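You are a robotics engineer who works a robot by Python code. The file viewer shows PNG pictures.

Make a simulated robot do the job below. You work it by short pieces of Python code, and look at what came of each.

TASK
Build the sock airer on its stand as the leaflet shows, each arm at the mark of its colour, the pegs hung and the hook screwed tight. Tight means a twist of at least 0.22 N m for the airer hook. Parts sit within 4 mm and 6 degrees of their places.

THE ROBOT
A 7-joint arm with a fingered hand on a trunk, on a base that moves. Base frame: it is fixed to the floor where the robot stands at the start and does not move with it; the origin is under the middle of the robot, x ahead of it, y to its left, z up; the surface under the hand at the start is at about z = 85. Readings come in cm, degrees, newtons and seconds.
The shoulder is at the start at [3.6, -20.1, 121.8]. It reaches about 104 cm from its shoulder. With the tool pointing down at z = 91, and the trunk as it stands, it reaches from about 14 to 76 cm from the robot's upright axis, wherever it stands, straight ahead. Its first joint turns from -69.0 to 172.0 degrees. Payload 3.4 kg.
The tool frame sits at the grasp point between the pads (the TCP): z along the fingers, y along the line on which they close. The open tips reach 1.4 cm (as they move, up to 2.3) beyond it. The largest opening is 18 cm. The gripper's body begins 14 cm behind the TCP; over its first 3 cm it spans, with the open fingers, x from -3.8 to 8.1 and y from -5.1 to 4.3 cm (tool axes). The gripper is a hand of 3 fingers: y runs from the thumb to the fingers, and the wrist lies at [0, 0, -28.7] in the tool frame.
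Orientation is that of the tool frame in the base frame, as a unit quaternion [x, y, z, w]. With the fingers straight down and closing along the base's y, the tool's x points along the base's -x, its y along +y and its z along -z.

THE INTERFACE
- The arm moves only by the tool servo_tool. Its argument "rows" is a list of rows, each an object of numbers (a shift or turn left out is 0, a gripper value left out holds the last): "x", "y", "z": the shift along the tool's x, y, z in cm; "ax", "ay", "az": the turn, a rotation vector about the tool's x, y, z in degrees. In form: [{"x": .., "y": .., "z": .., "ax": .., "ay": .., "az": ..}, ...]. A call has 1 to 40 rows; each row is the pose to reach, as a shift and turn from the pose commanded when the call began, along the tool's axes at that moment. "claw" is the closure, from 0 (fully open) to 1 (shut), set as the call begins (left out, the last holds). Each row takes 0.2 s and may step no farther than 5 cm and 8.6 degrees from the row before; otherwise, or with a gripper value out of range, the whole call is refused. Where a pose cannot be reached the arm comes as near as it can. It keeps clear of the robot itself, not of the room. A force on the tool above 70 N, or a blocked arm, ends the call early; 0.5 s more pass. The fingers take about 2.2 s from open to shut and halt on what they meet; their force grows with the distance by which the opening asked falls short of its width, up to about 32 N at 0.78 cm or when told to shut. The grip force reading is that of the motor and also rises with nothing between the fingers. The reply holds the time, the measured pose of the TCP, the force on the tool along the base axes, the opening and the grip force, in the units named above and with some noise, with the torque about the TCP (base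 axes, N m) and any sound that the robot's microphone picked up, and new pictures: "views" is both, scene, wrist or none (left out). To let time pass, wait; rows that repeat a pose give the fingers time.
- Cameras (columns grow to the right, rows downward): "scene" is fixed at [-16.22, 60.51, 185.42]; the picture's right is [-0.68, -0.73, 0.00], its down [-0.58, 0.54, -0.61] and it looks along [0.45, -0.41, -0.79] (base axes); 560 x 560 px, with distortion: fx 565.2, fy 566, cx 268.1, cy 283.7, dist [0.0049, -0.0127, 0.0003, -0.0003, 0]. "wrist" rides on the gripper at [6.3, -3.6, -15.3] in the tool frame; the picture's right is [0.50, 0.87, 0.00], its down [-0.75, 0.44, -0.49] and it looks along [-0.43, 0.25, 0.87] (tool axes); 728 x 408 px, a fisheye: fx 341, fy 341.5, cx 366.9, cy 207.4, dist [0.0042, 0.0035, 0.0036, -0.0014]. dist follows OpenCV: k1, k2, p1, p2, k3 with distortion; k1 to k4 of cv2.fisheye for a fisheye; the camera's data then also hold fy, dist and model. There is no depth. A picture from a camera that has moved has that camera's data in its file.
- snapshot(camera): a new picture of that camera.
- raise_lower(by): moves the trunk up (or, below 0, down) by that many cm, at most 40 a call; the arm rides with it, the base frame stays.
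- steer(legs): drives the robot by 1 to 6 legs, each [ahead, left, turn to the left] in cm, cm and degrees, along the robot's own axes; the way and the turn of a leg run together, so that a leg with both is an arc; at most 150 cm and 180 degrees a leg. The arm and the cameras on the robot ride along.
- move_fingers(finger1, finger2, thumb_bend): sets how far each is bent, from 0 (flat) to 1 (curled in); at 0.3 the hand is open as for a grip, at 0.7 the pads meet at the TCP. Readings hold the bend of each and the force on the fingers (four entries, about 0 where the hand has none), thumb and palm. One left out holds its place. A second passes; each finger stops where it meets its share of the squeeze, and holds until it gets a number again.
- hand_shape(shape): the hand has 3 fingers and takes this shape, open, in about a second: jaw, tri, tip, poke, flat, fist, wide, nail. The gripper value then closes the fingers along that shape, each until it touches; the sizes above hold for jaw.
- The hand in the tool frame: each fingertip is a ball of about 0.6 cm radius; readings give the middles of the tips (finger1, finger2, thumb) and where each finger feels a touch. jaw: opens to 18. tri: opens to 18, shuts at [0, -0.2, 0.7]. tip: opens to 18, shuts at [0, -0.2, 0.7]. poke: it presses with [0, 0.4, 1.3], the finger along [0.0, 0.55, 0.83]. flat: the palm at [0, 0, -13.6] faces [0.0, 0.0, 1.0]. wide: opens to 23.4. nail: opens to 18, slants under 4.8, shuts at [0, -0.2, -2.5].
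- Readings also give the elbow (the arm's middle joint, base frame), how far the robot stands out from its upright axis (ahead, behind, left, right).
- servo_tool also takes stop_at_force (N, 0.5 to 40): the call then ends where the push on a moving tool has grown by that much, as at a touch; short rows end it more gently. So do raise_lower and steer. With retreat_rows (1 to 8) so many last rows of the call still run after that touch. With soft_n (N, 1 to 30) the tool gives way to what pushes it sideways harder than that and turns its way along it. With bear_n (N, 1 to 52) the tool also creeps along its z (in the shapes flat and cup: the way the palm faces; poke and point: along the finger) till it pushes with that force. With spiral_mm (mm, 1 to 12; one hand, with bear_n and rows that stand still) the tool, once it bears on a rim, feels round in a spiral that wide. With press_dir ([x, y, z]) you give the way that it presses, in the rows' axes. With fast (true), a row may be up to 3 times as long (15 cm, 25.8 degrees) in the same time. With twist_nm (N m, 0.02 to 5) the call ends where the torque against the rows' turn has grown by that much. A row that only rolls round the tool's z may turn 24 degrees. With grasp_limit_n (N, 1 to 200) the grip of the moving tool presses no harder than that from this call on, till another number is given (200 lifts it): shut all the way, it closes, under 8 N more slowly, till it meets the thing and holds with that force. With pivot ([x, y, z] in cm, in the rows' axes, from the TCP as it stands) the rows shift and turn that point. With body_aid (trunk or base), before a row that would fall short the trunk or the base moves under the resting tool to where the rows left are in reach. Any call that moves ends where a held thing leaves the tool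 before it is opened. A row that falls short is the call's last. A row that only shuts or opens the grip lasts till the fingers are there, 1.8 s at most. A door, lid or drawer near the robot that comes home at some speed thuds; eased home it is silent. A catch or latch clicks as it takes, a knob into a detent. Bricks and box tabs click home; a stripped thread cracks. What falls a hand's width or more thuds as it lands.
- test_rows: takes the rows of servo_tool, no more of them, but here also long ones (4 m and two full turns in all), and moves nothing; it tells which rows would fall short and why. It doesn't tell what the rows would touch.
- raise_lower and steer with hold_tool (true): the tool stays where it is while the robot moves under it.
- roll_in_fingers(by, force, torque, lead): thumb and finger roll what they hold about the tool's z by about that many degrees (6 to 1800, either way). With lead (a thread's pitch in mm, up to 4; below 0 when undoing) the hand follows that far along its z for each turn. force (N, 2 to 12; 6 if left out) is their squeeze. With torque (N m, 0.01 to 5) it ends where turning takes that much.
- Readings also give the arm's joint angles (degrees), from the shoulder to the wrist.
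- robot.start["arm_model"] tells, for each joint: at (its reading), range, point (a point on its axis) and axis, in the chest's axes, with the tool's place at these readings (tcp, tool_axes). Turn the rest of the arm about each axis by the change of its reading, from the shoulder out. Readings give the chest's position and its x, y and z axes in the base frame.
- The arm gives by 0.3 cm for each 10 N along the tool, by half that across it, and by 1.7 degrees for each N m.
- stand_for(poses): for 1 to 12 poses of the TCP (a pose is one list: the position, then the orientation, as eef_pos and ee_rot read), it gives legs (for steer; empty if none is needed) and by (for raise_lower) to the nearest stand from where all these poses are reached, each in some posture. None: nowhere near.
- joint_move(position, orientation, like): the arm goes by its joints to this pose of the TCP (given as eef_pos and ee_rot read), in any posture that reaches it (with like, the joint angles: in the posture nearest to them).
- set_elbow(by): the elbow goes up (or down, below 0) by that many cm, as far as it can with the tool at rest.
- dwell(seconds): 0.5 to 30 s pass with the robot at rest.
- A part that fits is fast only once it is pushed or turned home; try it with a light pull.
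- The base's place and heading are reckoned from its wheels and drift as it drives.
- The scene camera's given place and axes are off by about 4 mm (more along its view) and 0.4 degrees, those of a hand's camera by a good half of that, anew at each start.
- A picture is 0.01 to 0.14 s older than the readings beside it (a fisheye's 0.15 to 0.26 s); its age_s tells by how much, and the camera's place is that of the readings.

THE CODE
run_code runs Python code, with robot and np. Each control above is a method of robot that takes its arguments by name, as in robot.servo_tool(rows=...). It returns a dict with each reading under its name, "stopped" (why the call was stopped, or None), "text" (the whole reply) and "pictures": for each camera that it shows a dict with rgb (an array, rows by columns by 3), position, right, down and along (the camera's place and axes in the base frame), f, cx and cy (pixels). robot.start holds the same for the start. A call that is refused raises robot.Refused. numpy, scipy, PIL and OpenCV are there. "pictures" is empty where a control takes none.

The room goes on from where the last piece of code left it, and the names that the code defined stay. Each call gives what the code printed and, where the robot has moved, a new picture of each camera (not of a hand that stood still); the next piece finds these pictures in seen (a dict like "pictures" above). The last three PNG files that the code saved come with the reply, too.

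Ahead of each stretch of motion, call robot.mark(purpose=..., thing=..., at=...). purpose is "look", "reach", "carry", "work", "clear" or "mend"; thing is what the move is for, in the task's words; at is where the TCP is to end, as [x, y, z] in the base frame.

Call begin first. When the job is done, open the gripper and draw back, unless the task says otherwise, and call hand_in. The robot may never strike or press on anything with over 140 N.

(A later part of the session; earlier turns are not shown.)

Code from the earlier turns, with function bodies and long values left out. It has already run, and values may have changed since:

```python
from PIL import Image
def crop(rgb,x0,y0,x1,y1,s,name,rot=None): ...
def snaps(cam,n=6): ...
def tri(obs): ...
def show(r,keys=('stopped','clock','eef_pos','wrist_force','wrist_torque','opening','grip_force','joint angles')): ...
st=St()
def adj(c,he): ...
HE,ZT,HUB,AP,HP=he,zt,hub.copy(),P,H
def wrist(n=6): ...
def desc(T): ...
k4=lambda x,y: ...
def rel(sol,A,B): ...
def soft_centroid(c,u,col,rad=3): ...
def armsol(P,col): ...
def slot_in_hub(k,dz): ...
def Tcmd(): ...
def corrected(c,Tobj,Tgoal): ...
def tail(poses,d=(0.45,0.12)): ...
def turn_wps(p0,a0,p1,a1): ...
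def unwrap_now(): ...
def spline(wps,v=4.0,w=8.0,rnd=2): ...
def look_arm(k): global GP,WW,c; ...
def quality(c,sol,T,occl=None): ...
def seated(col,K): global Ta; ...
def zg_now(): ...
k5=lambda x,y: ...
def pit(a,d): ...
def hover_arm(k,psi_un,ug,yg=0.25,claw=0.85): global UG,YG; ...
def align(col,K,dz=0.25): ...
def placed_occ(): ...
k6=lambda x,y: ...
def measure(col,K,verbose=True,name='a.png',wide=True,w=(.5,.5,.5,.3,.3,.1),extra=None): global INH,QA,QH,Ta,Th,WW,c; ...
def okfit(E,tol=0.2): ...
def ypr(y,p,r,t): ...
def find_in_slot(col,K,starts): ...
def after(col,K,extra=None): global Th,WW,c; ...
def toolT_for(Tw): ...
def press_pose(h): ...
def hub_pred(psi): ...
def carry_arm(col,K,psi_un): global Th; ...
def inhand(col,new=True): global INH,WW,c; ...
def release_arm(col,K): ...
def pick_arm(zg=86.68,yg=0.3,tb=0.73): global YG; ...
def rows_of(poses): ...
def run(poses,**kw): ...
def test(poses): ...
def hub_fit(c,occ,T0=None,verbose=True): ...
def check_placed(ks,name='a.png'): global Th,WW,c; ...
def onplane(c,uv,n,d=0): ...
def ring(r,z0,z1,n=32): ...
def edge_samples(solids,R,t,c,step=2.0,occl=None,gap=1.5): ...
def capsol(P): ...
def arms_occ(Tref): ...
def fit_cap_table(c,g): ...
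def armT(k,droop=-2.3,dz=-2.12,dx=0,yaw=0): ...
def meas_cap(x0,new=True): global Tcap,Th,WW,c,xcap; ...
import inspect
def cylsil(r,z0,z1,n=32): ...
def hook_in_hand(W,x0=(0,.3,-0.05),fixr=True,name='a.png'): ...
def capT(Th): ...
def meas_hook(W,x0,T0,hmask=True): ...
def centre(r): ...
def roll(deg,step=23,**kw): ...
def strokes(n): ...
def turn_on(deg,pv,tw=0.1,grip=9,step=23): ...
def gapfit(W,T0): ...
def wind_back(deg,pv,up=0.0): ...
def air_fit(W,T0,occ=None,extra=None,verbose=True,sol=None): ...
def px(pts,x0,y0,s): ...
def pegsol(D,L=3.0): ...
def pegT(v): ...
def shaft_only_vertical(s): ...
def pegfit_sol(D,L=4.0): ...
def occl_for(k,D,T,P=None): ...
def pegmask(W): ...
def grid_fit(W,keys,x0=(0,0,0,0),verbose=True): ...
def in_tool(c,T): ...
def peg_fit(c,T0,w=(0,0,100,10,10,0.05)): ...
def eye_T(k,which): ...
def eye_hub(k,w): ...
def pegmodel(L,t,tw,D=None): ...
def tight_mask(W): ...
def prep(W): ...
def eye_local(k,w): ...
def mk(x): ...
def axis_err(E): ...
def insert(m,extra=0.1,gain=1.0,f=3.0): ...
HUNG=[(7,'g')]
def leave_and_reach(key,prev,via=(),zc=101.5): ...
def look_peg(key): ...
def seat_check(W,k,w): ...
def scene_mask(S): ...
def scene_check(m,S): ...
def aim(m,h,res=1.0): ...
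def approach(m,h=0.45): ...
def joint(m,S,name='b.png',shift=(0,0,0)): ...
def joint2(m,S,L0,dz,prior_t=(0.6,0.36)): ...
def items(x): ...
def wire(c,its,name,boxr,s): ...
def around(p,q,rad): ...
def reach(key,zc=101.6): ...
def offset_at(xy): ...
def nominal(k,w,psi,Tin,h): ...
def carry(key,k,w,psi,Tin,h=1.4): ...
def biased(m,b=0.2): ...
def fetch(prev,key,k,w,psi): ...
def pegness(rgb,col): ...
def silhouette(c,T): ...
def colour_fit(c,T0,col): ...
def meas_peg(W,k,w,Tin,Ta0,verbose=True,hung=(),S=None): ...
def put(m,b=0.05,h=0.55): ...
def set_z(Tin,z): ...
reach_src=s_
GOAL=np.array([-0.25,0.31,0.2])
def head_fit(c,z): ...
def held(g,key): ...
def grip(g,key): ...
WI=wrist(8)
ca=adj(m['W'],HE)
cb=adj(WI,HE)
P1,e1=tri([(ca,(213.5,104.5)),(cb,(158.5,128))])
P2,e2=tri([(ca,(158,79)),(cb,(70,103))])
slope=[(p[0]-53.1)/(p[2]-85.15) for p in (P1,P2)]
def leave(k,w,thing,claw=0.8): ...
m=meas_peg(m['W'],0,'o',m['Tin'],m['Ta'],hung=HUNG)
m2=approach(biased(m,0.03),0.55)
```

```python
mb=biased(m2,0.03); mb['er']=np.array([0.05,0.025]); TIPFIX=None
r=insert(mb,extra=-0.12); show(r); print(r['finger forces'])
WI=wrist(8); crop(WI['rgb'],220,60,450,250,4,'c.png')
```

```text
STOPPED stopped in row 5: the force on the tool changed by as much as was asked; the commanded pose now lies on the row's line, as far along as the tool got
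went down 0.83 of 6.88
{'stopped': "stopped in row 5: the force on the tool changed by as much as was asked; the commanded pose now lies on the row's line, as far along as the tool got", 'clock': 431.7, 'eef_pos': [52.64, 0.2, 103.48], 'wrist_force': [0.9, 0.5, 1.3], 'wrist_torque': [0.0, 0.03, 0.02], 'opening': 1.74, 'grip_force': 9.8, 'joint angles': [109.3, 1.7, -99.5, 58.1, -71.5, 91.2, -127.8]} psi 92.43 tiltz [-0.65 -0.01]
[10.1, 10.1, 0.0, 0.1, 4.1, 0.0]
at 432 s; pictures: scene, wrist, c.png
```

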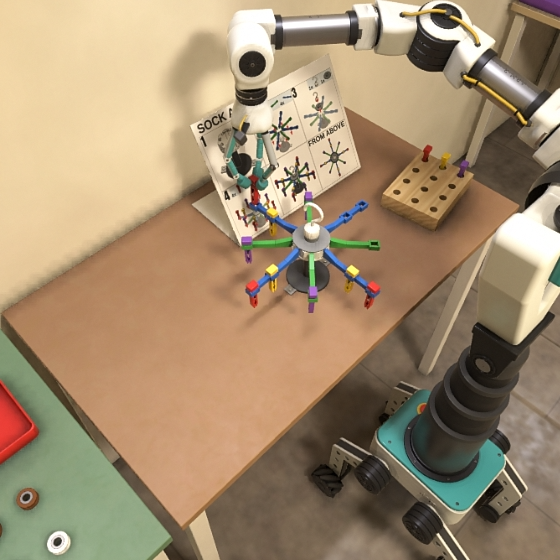

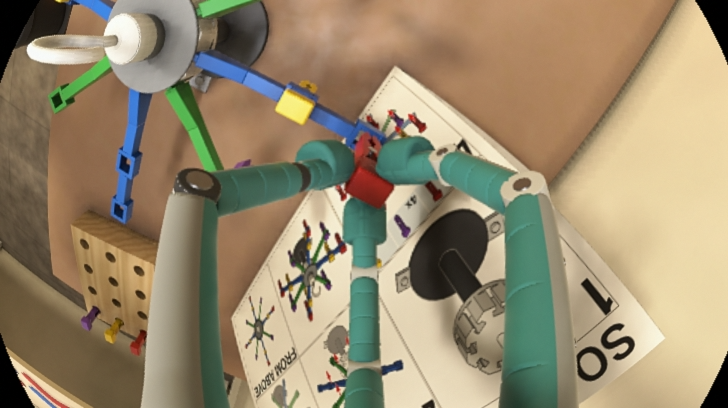

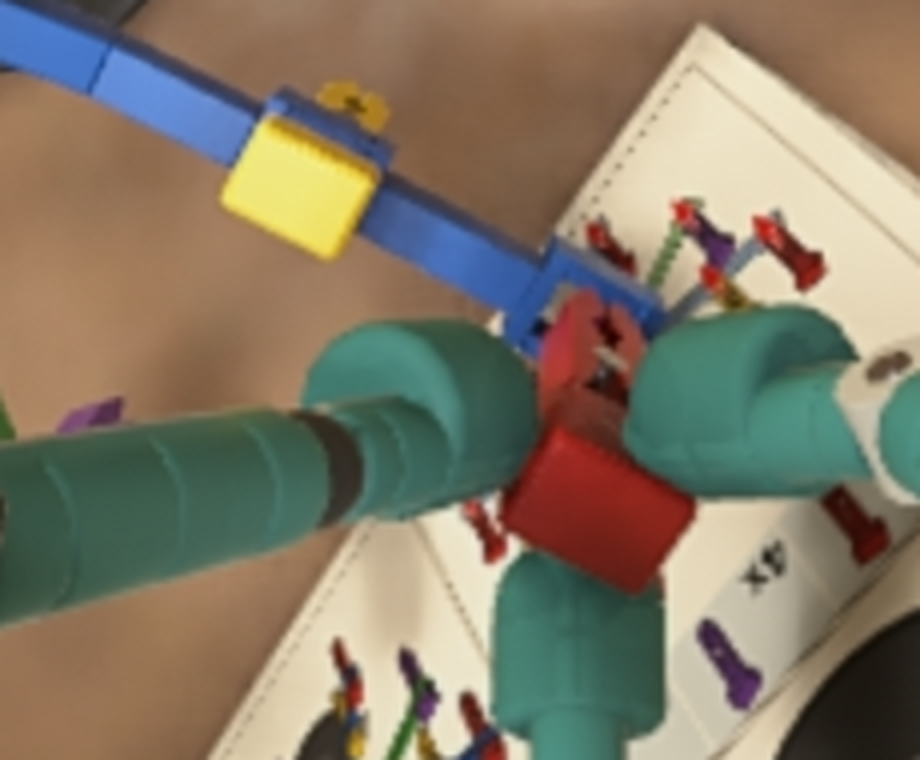

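```python
W=wrist(16); S,_=snaps('scene',16); m3=meas_peg(W,0,'o',m2['Tin'],m2['Ta'],hung=HUNG,S=S)
A_=Image.fromarray(m2['W']['rgb']).crop((340,110,395,165)).resize((660,660),Image.BICUBIC); B_=Image.fromarray(W['rgb']).crop((340,110,395,165)).resize((660,660),Image.BICUBIC)
im=Image.new('RGB',(1320,660)); im.paste(A_,(0,0)); im.paste(B_,(660,0)); im.save('c.png')
```

```text
end in tool: colour [-0.14   0.348] edges [-0.106  0.284] cost 140
airer pos [35.84  -0.205 98.062] yaw 0.81 pitch 0.07 roll 0.59 q 0.90
q peg 0.55 eye 0.90 in hand [-0.18  0.5   0.16] [0.5 1.4 0.5] | axis off [-0.11  -0.054] tip [-0.11 -0.05 -0.47] yaw 2.0 lean [-0.1  0.1] eye shift [ 0.04 -0.  ]
scene says the shaft is off by 0.126 along [0.67 0.74] q 0.56
at 432 s; pictures: a.png, b.png, c.png
```

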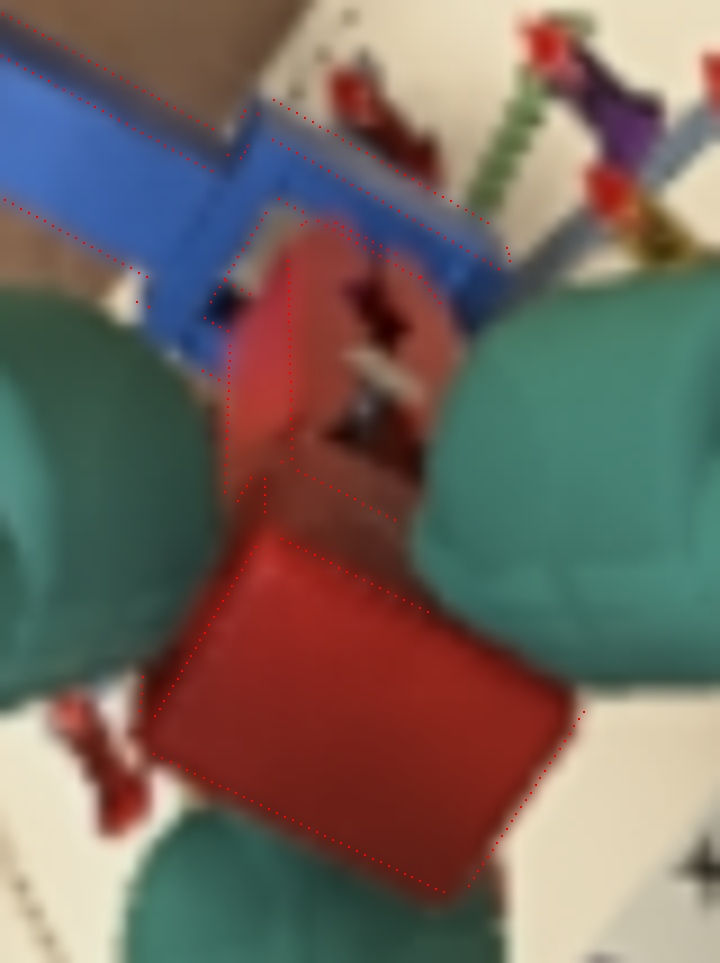

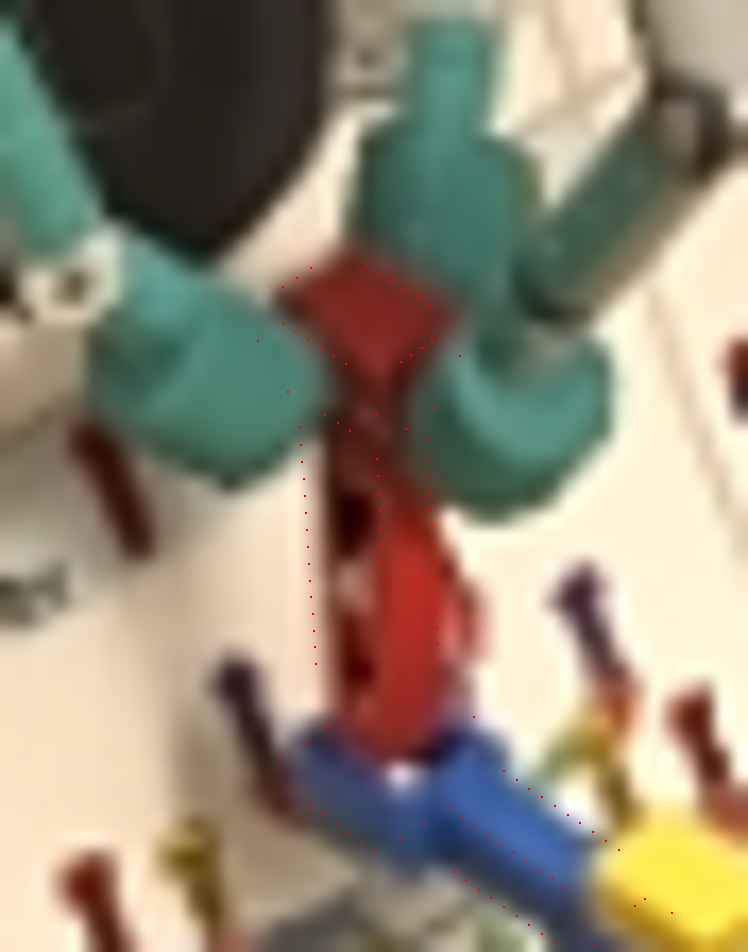

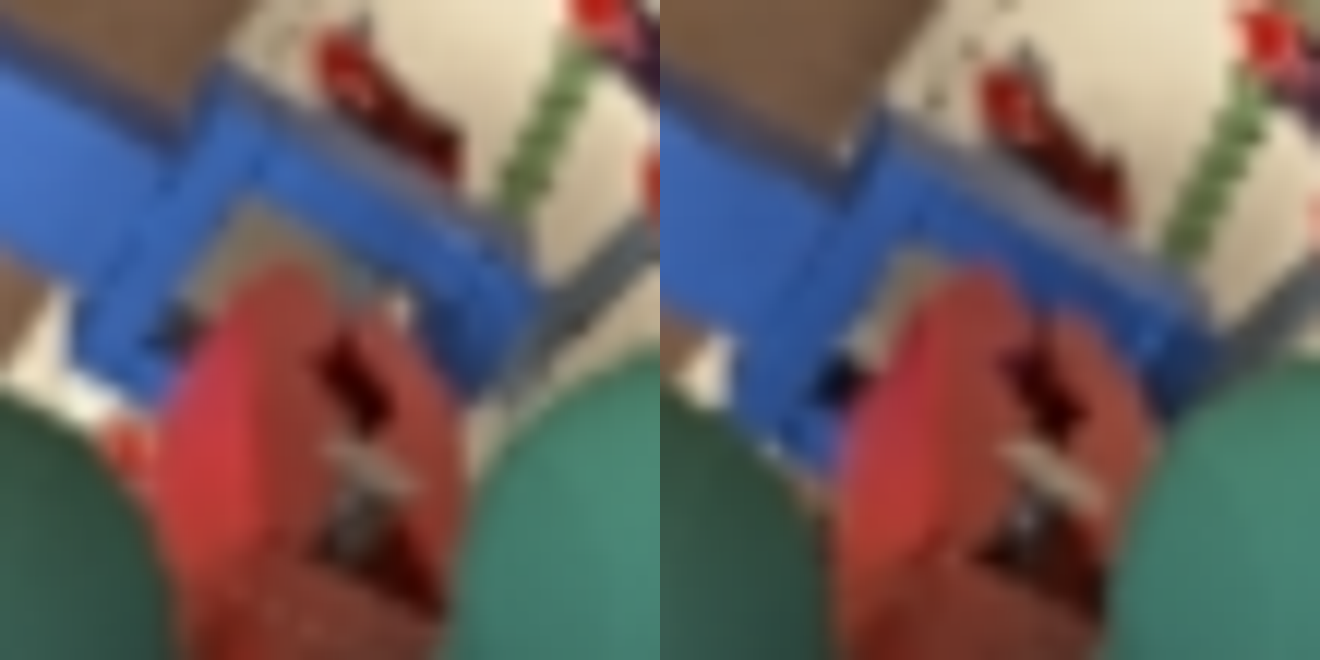

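```python
robot.mark(purpose='mend',thing='red peg',at=[52.6,0.05,97.7])
mb=biased(m3,0.42); print(mb['er'],mb['h'])
Re=mb['Te'][:3,:3]; lat=Re@np.array([0.0,0.14,0]); p0=st.p.copy(); R=st.R.copy(); up=Re[:,2]
r=run([(p0+up*0.3,R),(p0+up*0.55+lat,R),(p0+up*0.42+lat,R),(p0+up*0.35+lat,R),(p0+up*0.33+lat,R)]); show(r)
W=wrist(16); S,_=snaps('scene',16); m4=meas_peg(W,0,'o',m2['Tin'],m2['Ta'],hung=HUNG,S=S); mb=biased(m4,0.40); print(mb['er'],mb['h'])
B_=Image.fromarray(W['rgb']).crop((340,110,395,165)).resize((660,660),Image.BICUBIC); im=Image.new('RGB',(1320,660)); im.paste(A_,(0,0)); im.paste(B_,(660,0)); im.save('c.png')
```

```text
[-0.028 -0.173] -0.04537316615623599
{'stopped': None, 'clock': 432.9, 'eef_pos': [52.72, 0.11, 103.72], 'wrist_force': [0.9, -0.4, -0.4], 'wrist_torque': [0.0, -0.02, 0.01], 'opening': 1.73, 'grip_force': 8.9, 'joint angles': [109.4, 1.8, -99.3, 58.0, -71.5, 91.5, -128.0]} psi 92.59 tiltz [-0.65 -0.01]
end in tool: colour [-0.068  0.39 ] edges [-0.037  0.411] cost 145
airer pos [35.929 -0.259 97.769] yaw 0.75 pitch 0.04 roll 0.65 q 0.92
q peg 0.65 eye 0.91 in hand [-0.22  0.48  0.16] [-1.5  0.7  1.2] | axis off [-0.226 -0.001] tip [-0.22  0.   -0.1 ] yaw 0.2 lean [-0.9 -0.7] eye shift [ 0.04 -0.01]
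scene says the shaft is off by 0.089 along [0.68 0.74] q 0.56
[-0.151 -0.119] 0.3008871517218372
at 433 s; pictures: scene, wrist, a.png, b.png, c.png
```

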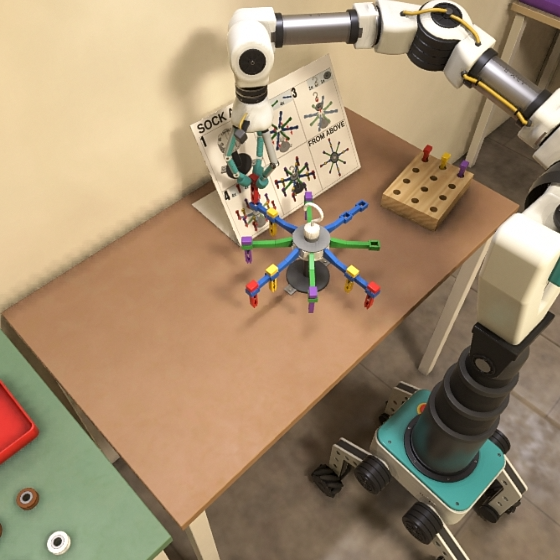

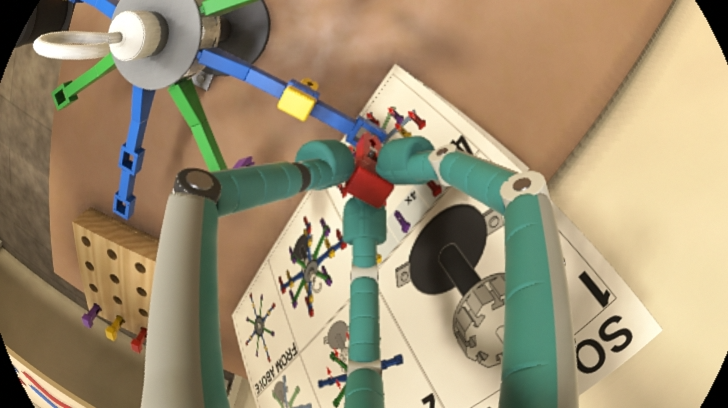

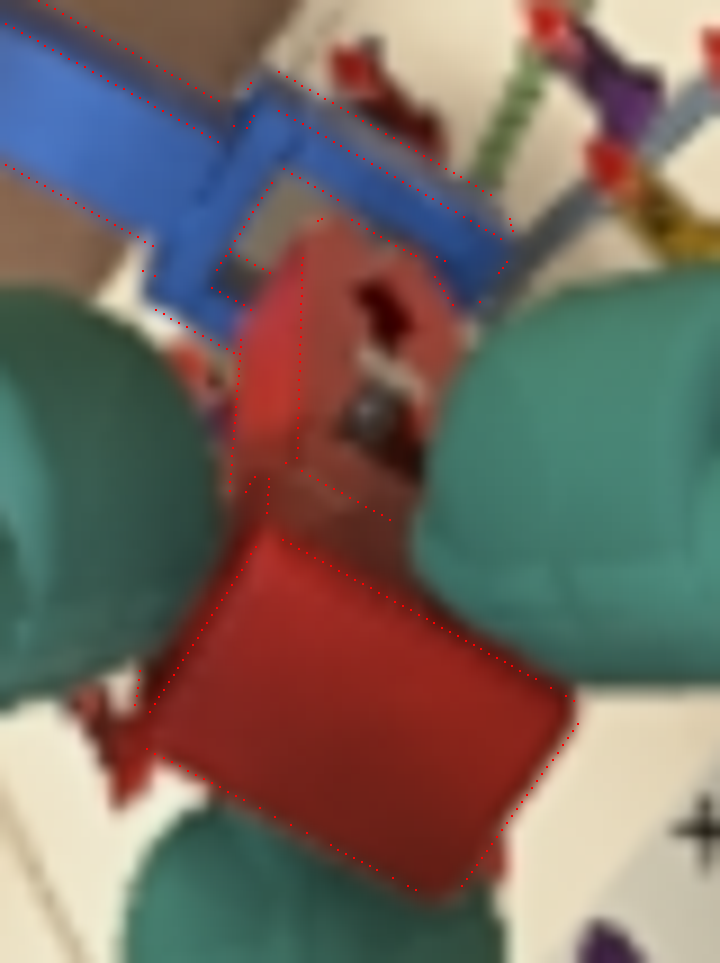

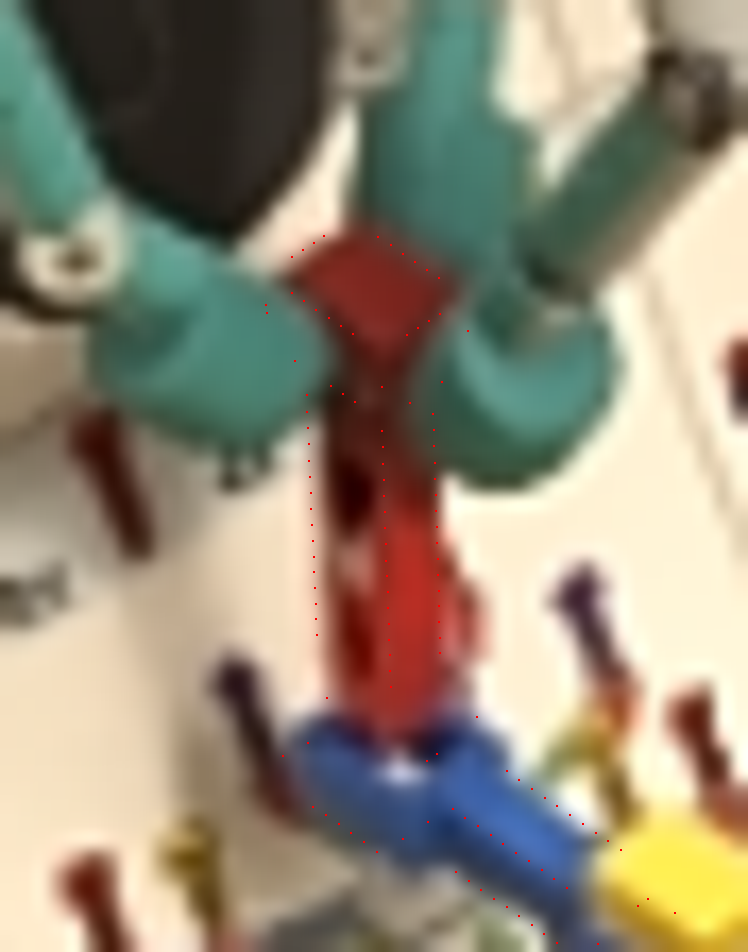

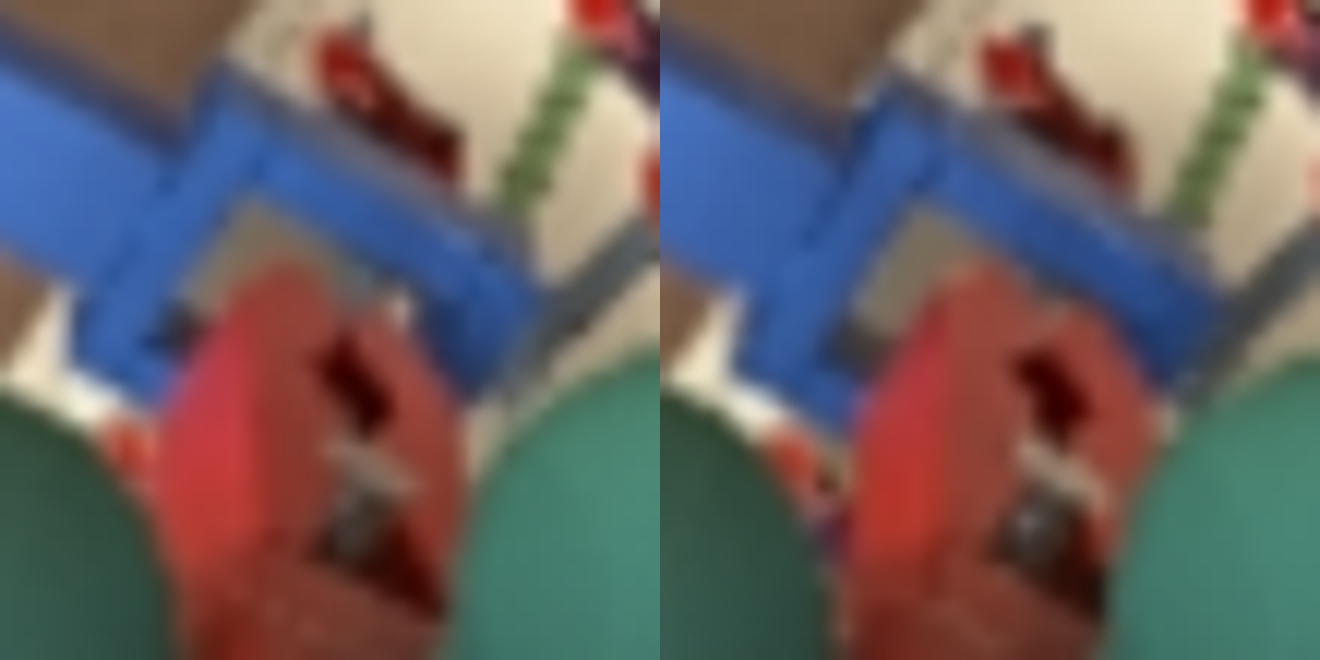

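```python
Re=mb['Te'][:3,:3]; lat=Re@np.array([0.15,0.11,0]); p0=st.p.copy(); R=st.R.copy(); up=Re[:,2]
r=run([(p0+up*0.05+lat,R),(p0+lat,R),(p0-up*0.03+lat,R)],stop_at_force=2.5); show(r)
W=wrist(16); S,_=snaps('scene',16); m5=meas_peg(W,0,'o',m4['Tin'],m4['Ta'],hung=HUNG,S=S); mb=biased(m5,0.40); print(mb['er'],mb['h'])
A_=B_; B_=Image.fromarray(W['rgb']).crop((340,110,395,165)).resize((660,660),Image.BICUBIC); im=Image.new('RGB',(1320,660)); im.paste(A_,(0,0)); im.paste(B_,(660,0)); im.save('c.png')
```

```text
{'stopped': None, 'clock': 433.9, 'eef_pos': [52.55, -0.12, 103.75], 'wrist_force': [-0.5, -0.4, -0.4], 'wrist_torque': [0.0, -0.01, -0.01], 'opening': 1.68, 'grip_force': 9.1, 'joint angles': [109.5, 2.1, -99.3, 58.7, -71.5, 91.4, -127.6]} psi 92.43 tiltz [-0.65 -0.01]
end in tool: colour [-0.032  0.388] edges [-0.059  0.445] cost 156
airer pos [35.993 -0.147 97.861] yaw 0.73 pitch -0.08 roll 0.70 q 0.93
q peg 0.65 eye 0.93 in hand [-0.22  0.49  0.16] [-2.   0.6  1.3] | axis off [-0.079  0.093] tip [-0.08  0.1  -0.2 ] yaw -0.4 lean [-1.  -0.7] eye shift [ 0.04 -0.02]
scene says the shaft is off by 0.146 along [0.68 0.74] q 0.67
[-0.005 -0.025] 0.2019812349330934
at 434 s; pictures: scene, wrist, a.png, b.png, c.png
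```

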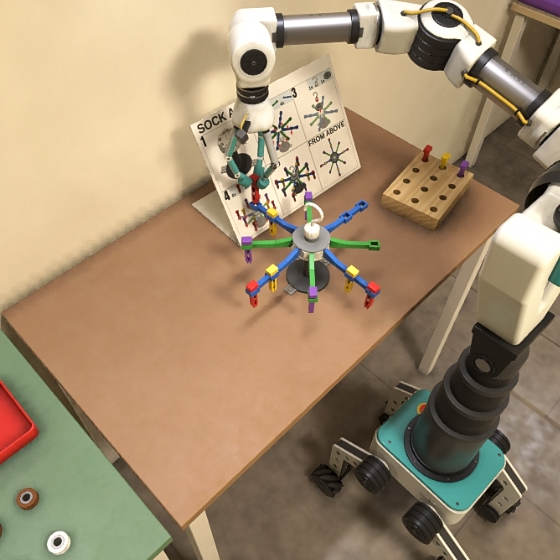

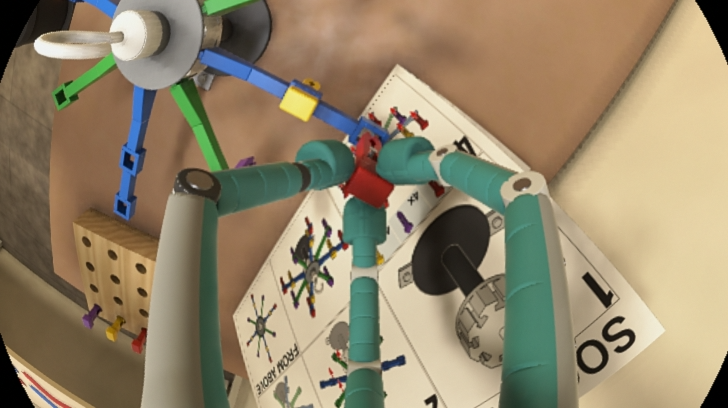

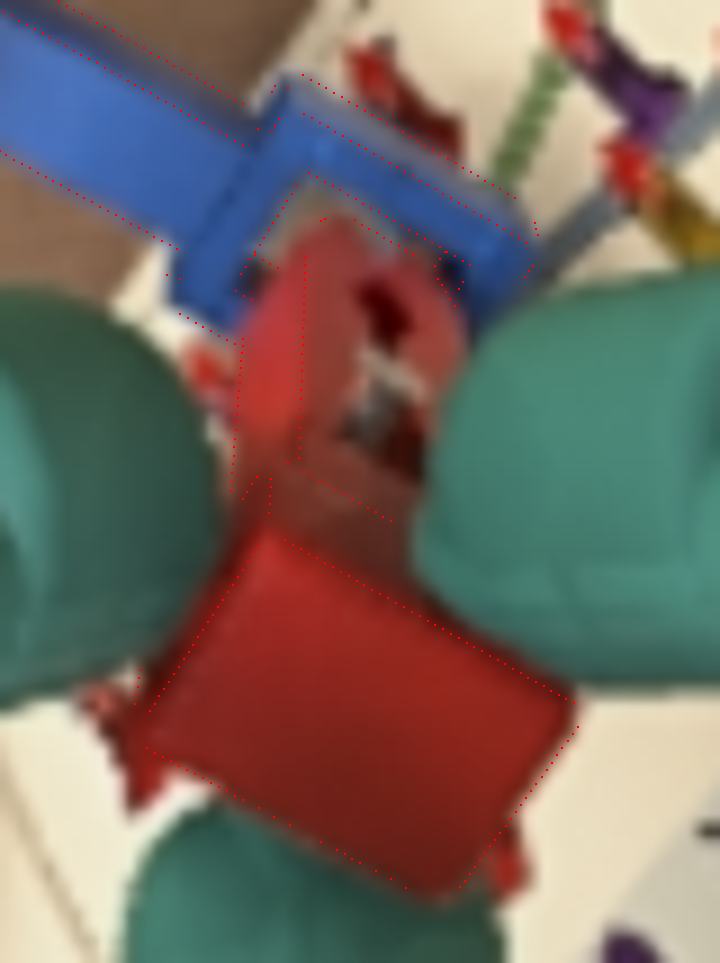

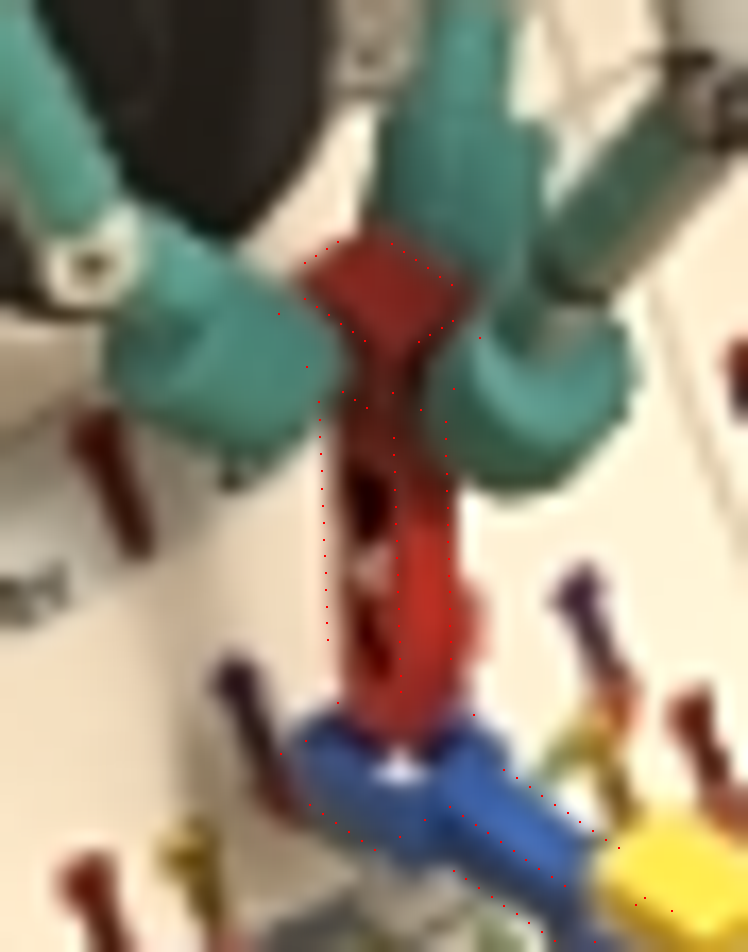

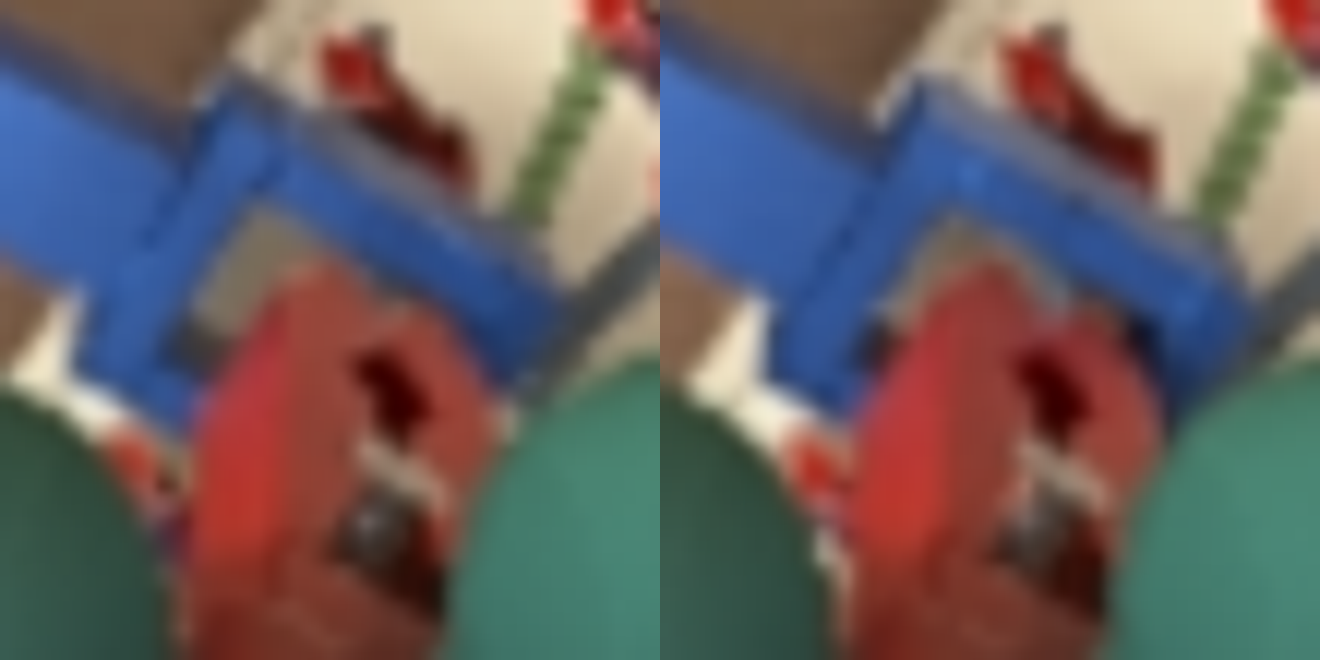

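```python
robot.mark(purpose='carry',thing='red peg',at=[52.6,-0.1,97.65])
mb['er']=np.array([0.0,-0.01])
r=insert(mb,extra=-0.45); show(r); print(r['finger forces'])
WI=wrist(8); crop(WI['rgb'],220,60,450,250,4,'c.png')
```

```text
went down 5.97 of 6.59
{'stopped': None, 'clock': 437.7, 'eef_pos': [52.5, 0.04, 97.78], 'wrist_force': [0.0, -0.5, 0.0], 'wrist_torque': [0.01, -0.03, -0.03], 'opening': 1.83, 'grip_force': 8.8, 'joint angles': [105.0, 2.6, -101.1, 61.2, -74.4, 86.8, -126.0]} psi 92.43 tiltz [-0.65 -0.01]
[10.4, 10.5, 0.0, 0.0, 3.2, 0.0]
at 438 s; pictures: scene, wrist, c.png
```

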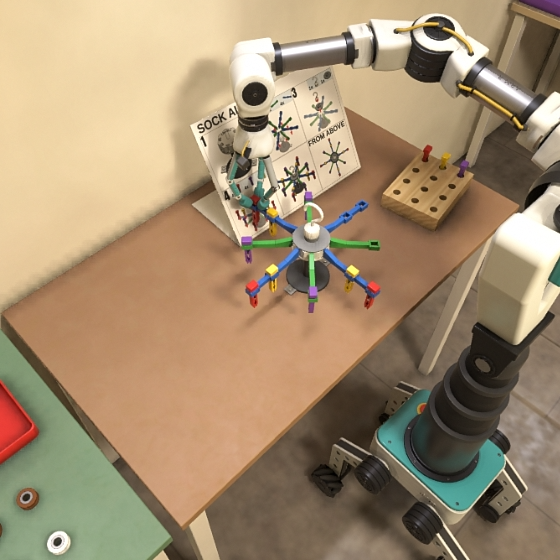

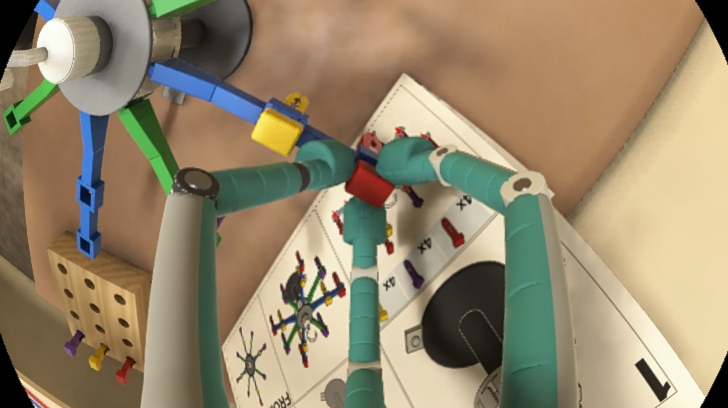

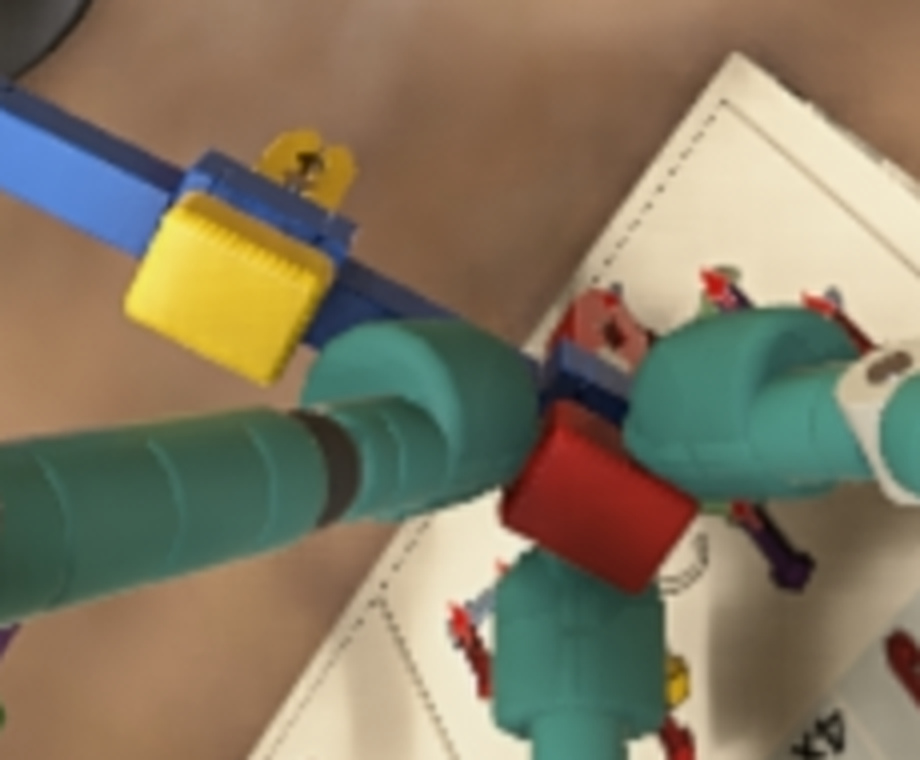

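```python
s_=inspect.getsource(grid_fit).replace("w=(0,0,0.5,3,3,0.5)","w=(0,0,60,30,30,3)").replace("o+[d[0],d[1],0]","o+[d[0]-0.1,d[1]-0.06,0.05]"); exec(s_)
def fetch(prev,key,k,w,psi):
    r=leave(*prev); Image.open('a.png').save('d.png')
    if r['stopped']: return None
    g=reach(key); globals()['g']=g
    if g is None or st.r['stopped'] or min(g['q'])<0.5 or np.abs(g['e']-GOAL).max()>0.5 or abs(g['ang'][0])>8: print('check the grip place'); return None
    Tin=grip(g,key); globals()['Tin']=Tin
    if Tin is None: print('check the grip'); return None
    return carry(key,k,w,psi,Tin)
m=fetch((0,'o','red peg',0.845),'N3',5,'g',315.9)
```

```text
20 every row is in reach nearest to hook 15.1
{'stopped': None, 'clock': 443.8, 'eef_pos': [29.82, -49.12, 93.52], 'wrist_force': [0.5, 0.5, 0.8], 'wrist_torque': [-0.01, 0.0, 0.01], 'opening': 3.58, 'grip_force': 0.1, 'joint angles': [115.3, 88.0, -108.6, 122.0, -88.0, 92.2, -66.4]} psi 9.87 tiltz [0.11 0.01]
grid shift [-0.11  0.08  0.05] pos [ 34.499 -48.203  93.361] yaw -0.60 pitch -0.00 roll -0.00 q 0.75
peg in hand [-0.32  0.05  0.22] [ 0.4 -1.4 -0.1] q 0.76
grip 1.56 9.3 [6.5, 7.2, 0.0, 0.0, 7.0, 0.0] [[1.14, 0.74, 0.56], [-1.19, 0.75, 0.68], [-0.03, -0.97, 0.6]]
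held [array([-0.21,  0.76,  0.14]), array([ 0.65,  3.2 , -0.36])] q 0.70
20 every row is in reach nearest to hook 13.0 lowest over airer 106.9
{'stopped': None, 'clock': 449.6, 'eef_pos': [27.21, -10.41, 105.52], 'wrist_force': [-0.4, -0.3, 0.6], 'wrist_torque': [0.02, 0.03, -0.01], 'opening': 1.51, 'grip_force': 9.0, 'joint angles': [127.6, 23.7, -103.7, 117.3, -61.6, 77.6, 40.6]} psi -44.41 tiltz [-0.11  0.04]
end in tool: colour [-0.115  0.621] edges [-0.169  0.469] cost 72
airer pos [35.707 -0.393 97.897] yaw 0.73 pitch -0.64 roll -0.33 q 0.90
q peg 0.91 eye 0.94 in hand [-0.22  0.86  0.15] [1.8 2.4 0.7] | axis off [ 0.006 -0.695] tip [ 0.   -0.7   1.47] yaw 1.6 lean [0.1 0.2] eye shift [0.02 0.  ]
scene says the shaft is off by -0.147 along [-0.96  0.27] q 1.00
at 450 s; pictures: scene, wrist, c.png, a.png, b.png
```

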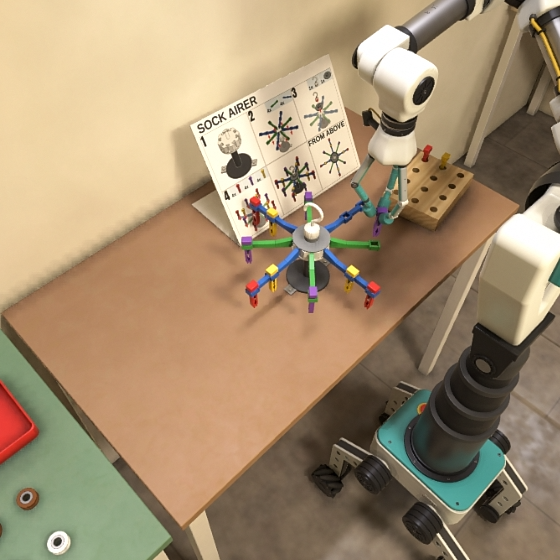

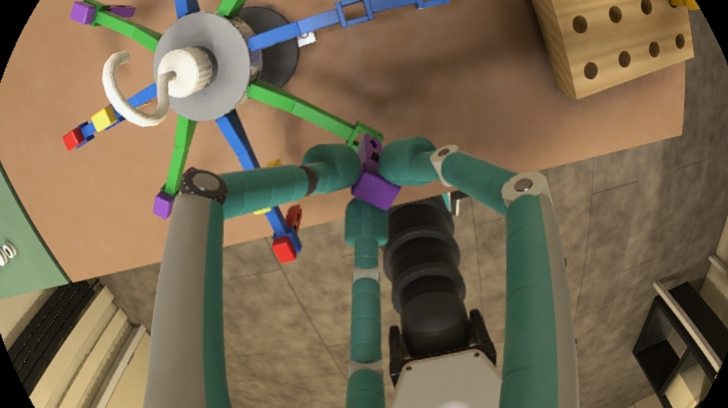

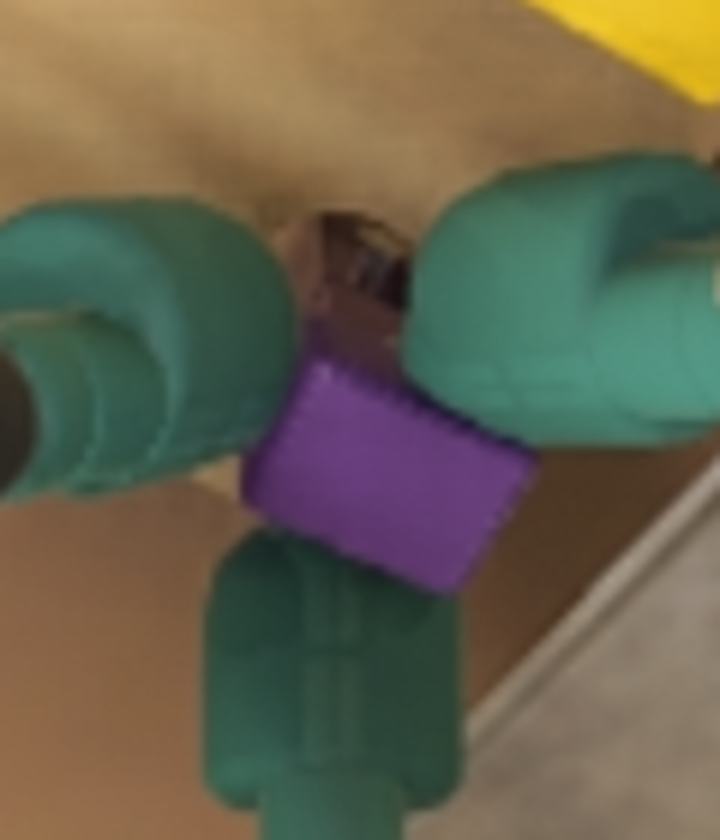

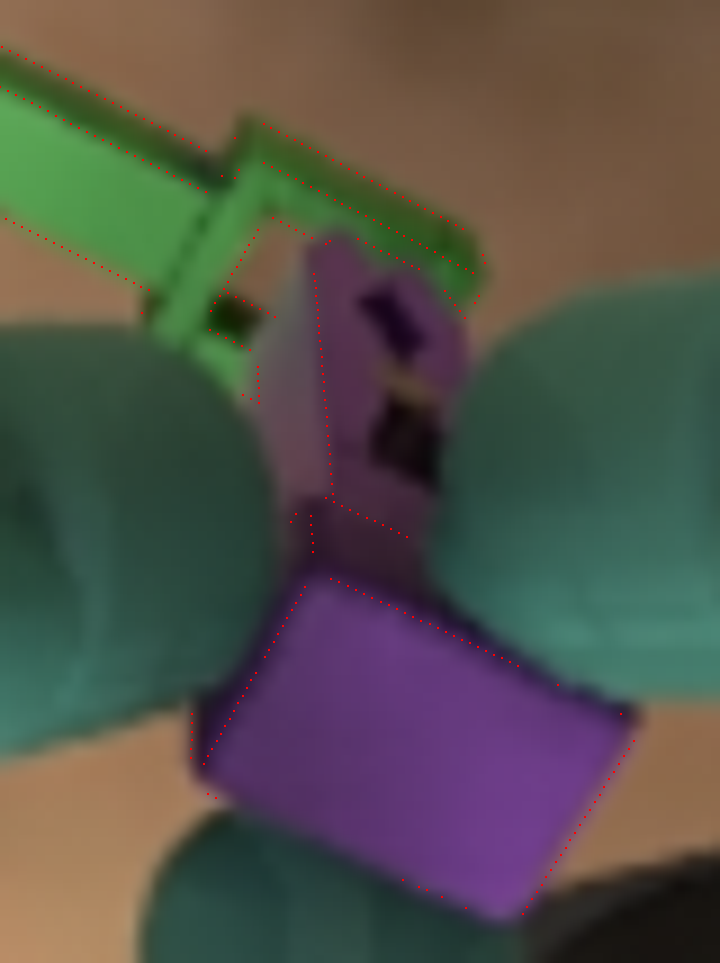

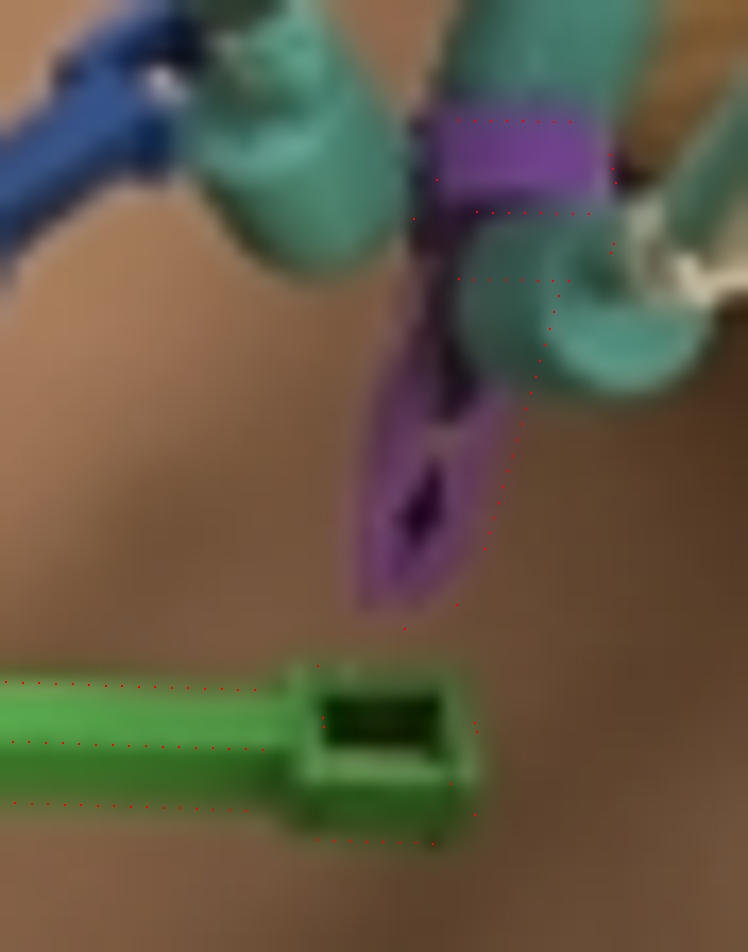

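```python
TIPFIX=(-0.15,0.47)
m=meas_peg(m['W'],5,'g',m['Tin'],m['Ta'],hung=HUNG)
m2=approach(biased(m,0.28),0.5); mb=biased(m2,0.28); print(mb['er'],mb['h'])
```

```text
end in tool: colour [-0.131  0.631] edges [-0.17  0.47] cost 72
airer pos [35.707 -0.393 97.897] yaw 0.73 pitch -0.64 roll -0.33 q 0.90
q peg 0.91 eye 0.95 in hand [-0.22  0.86  0.15] [1.8 3.  0.6] | axis off [ 0.099 -0.685] tip [ 0.08 -0.69  1.47] yaw 1.6 lean [0.7 0.2] eye shift [0.02 0.  ]
shift [-0.59  0.44 -1.27] turn [ 0.  -0.1  1.6]
{'stopped': None, 'clock': 451.3, 'eef_pos': [26.47, -9.95, 104.22], 'wrist_force': [0.4, 0.0, -0.2], 'opening': 1.38} psi -46.16 tiltz [-0.02  0.26]
end in tool: colour [-0.024  0.678] edges [-0.118  0.629] cost 78
airer pos [35.625 -0.45  98.019] yaw 0.59 pitch -0.57 roll -0.42 q 0.87
q peg 0.80 eye 0.96 in hand [-0.21  0.84  0.15] [1.5 2.8 0.5] | axis off [-0.028  0.116] tip [-0.03  0.11  0.26] yaw -0.5 lean [0.5 0.4] eye shift [0.02 0.03]
scene says the shaft is off by 0.011 along [-0.96  0.27] q 0.67
[0.031 0.032] 0.5449029869688617
at 451 s; pictures: scene, wrist, a.png, b.png
```

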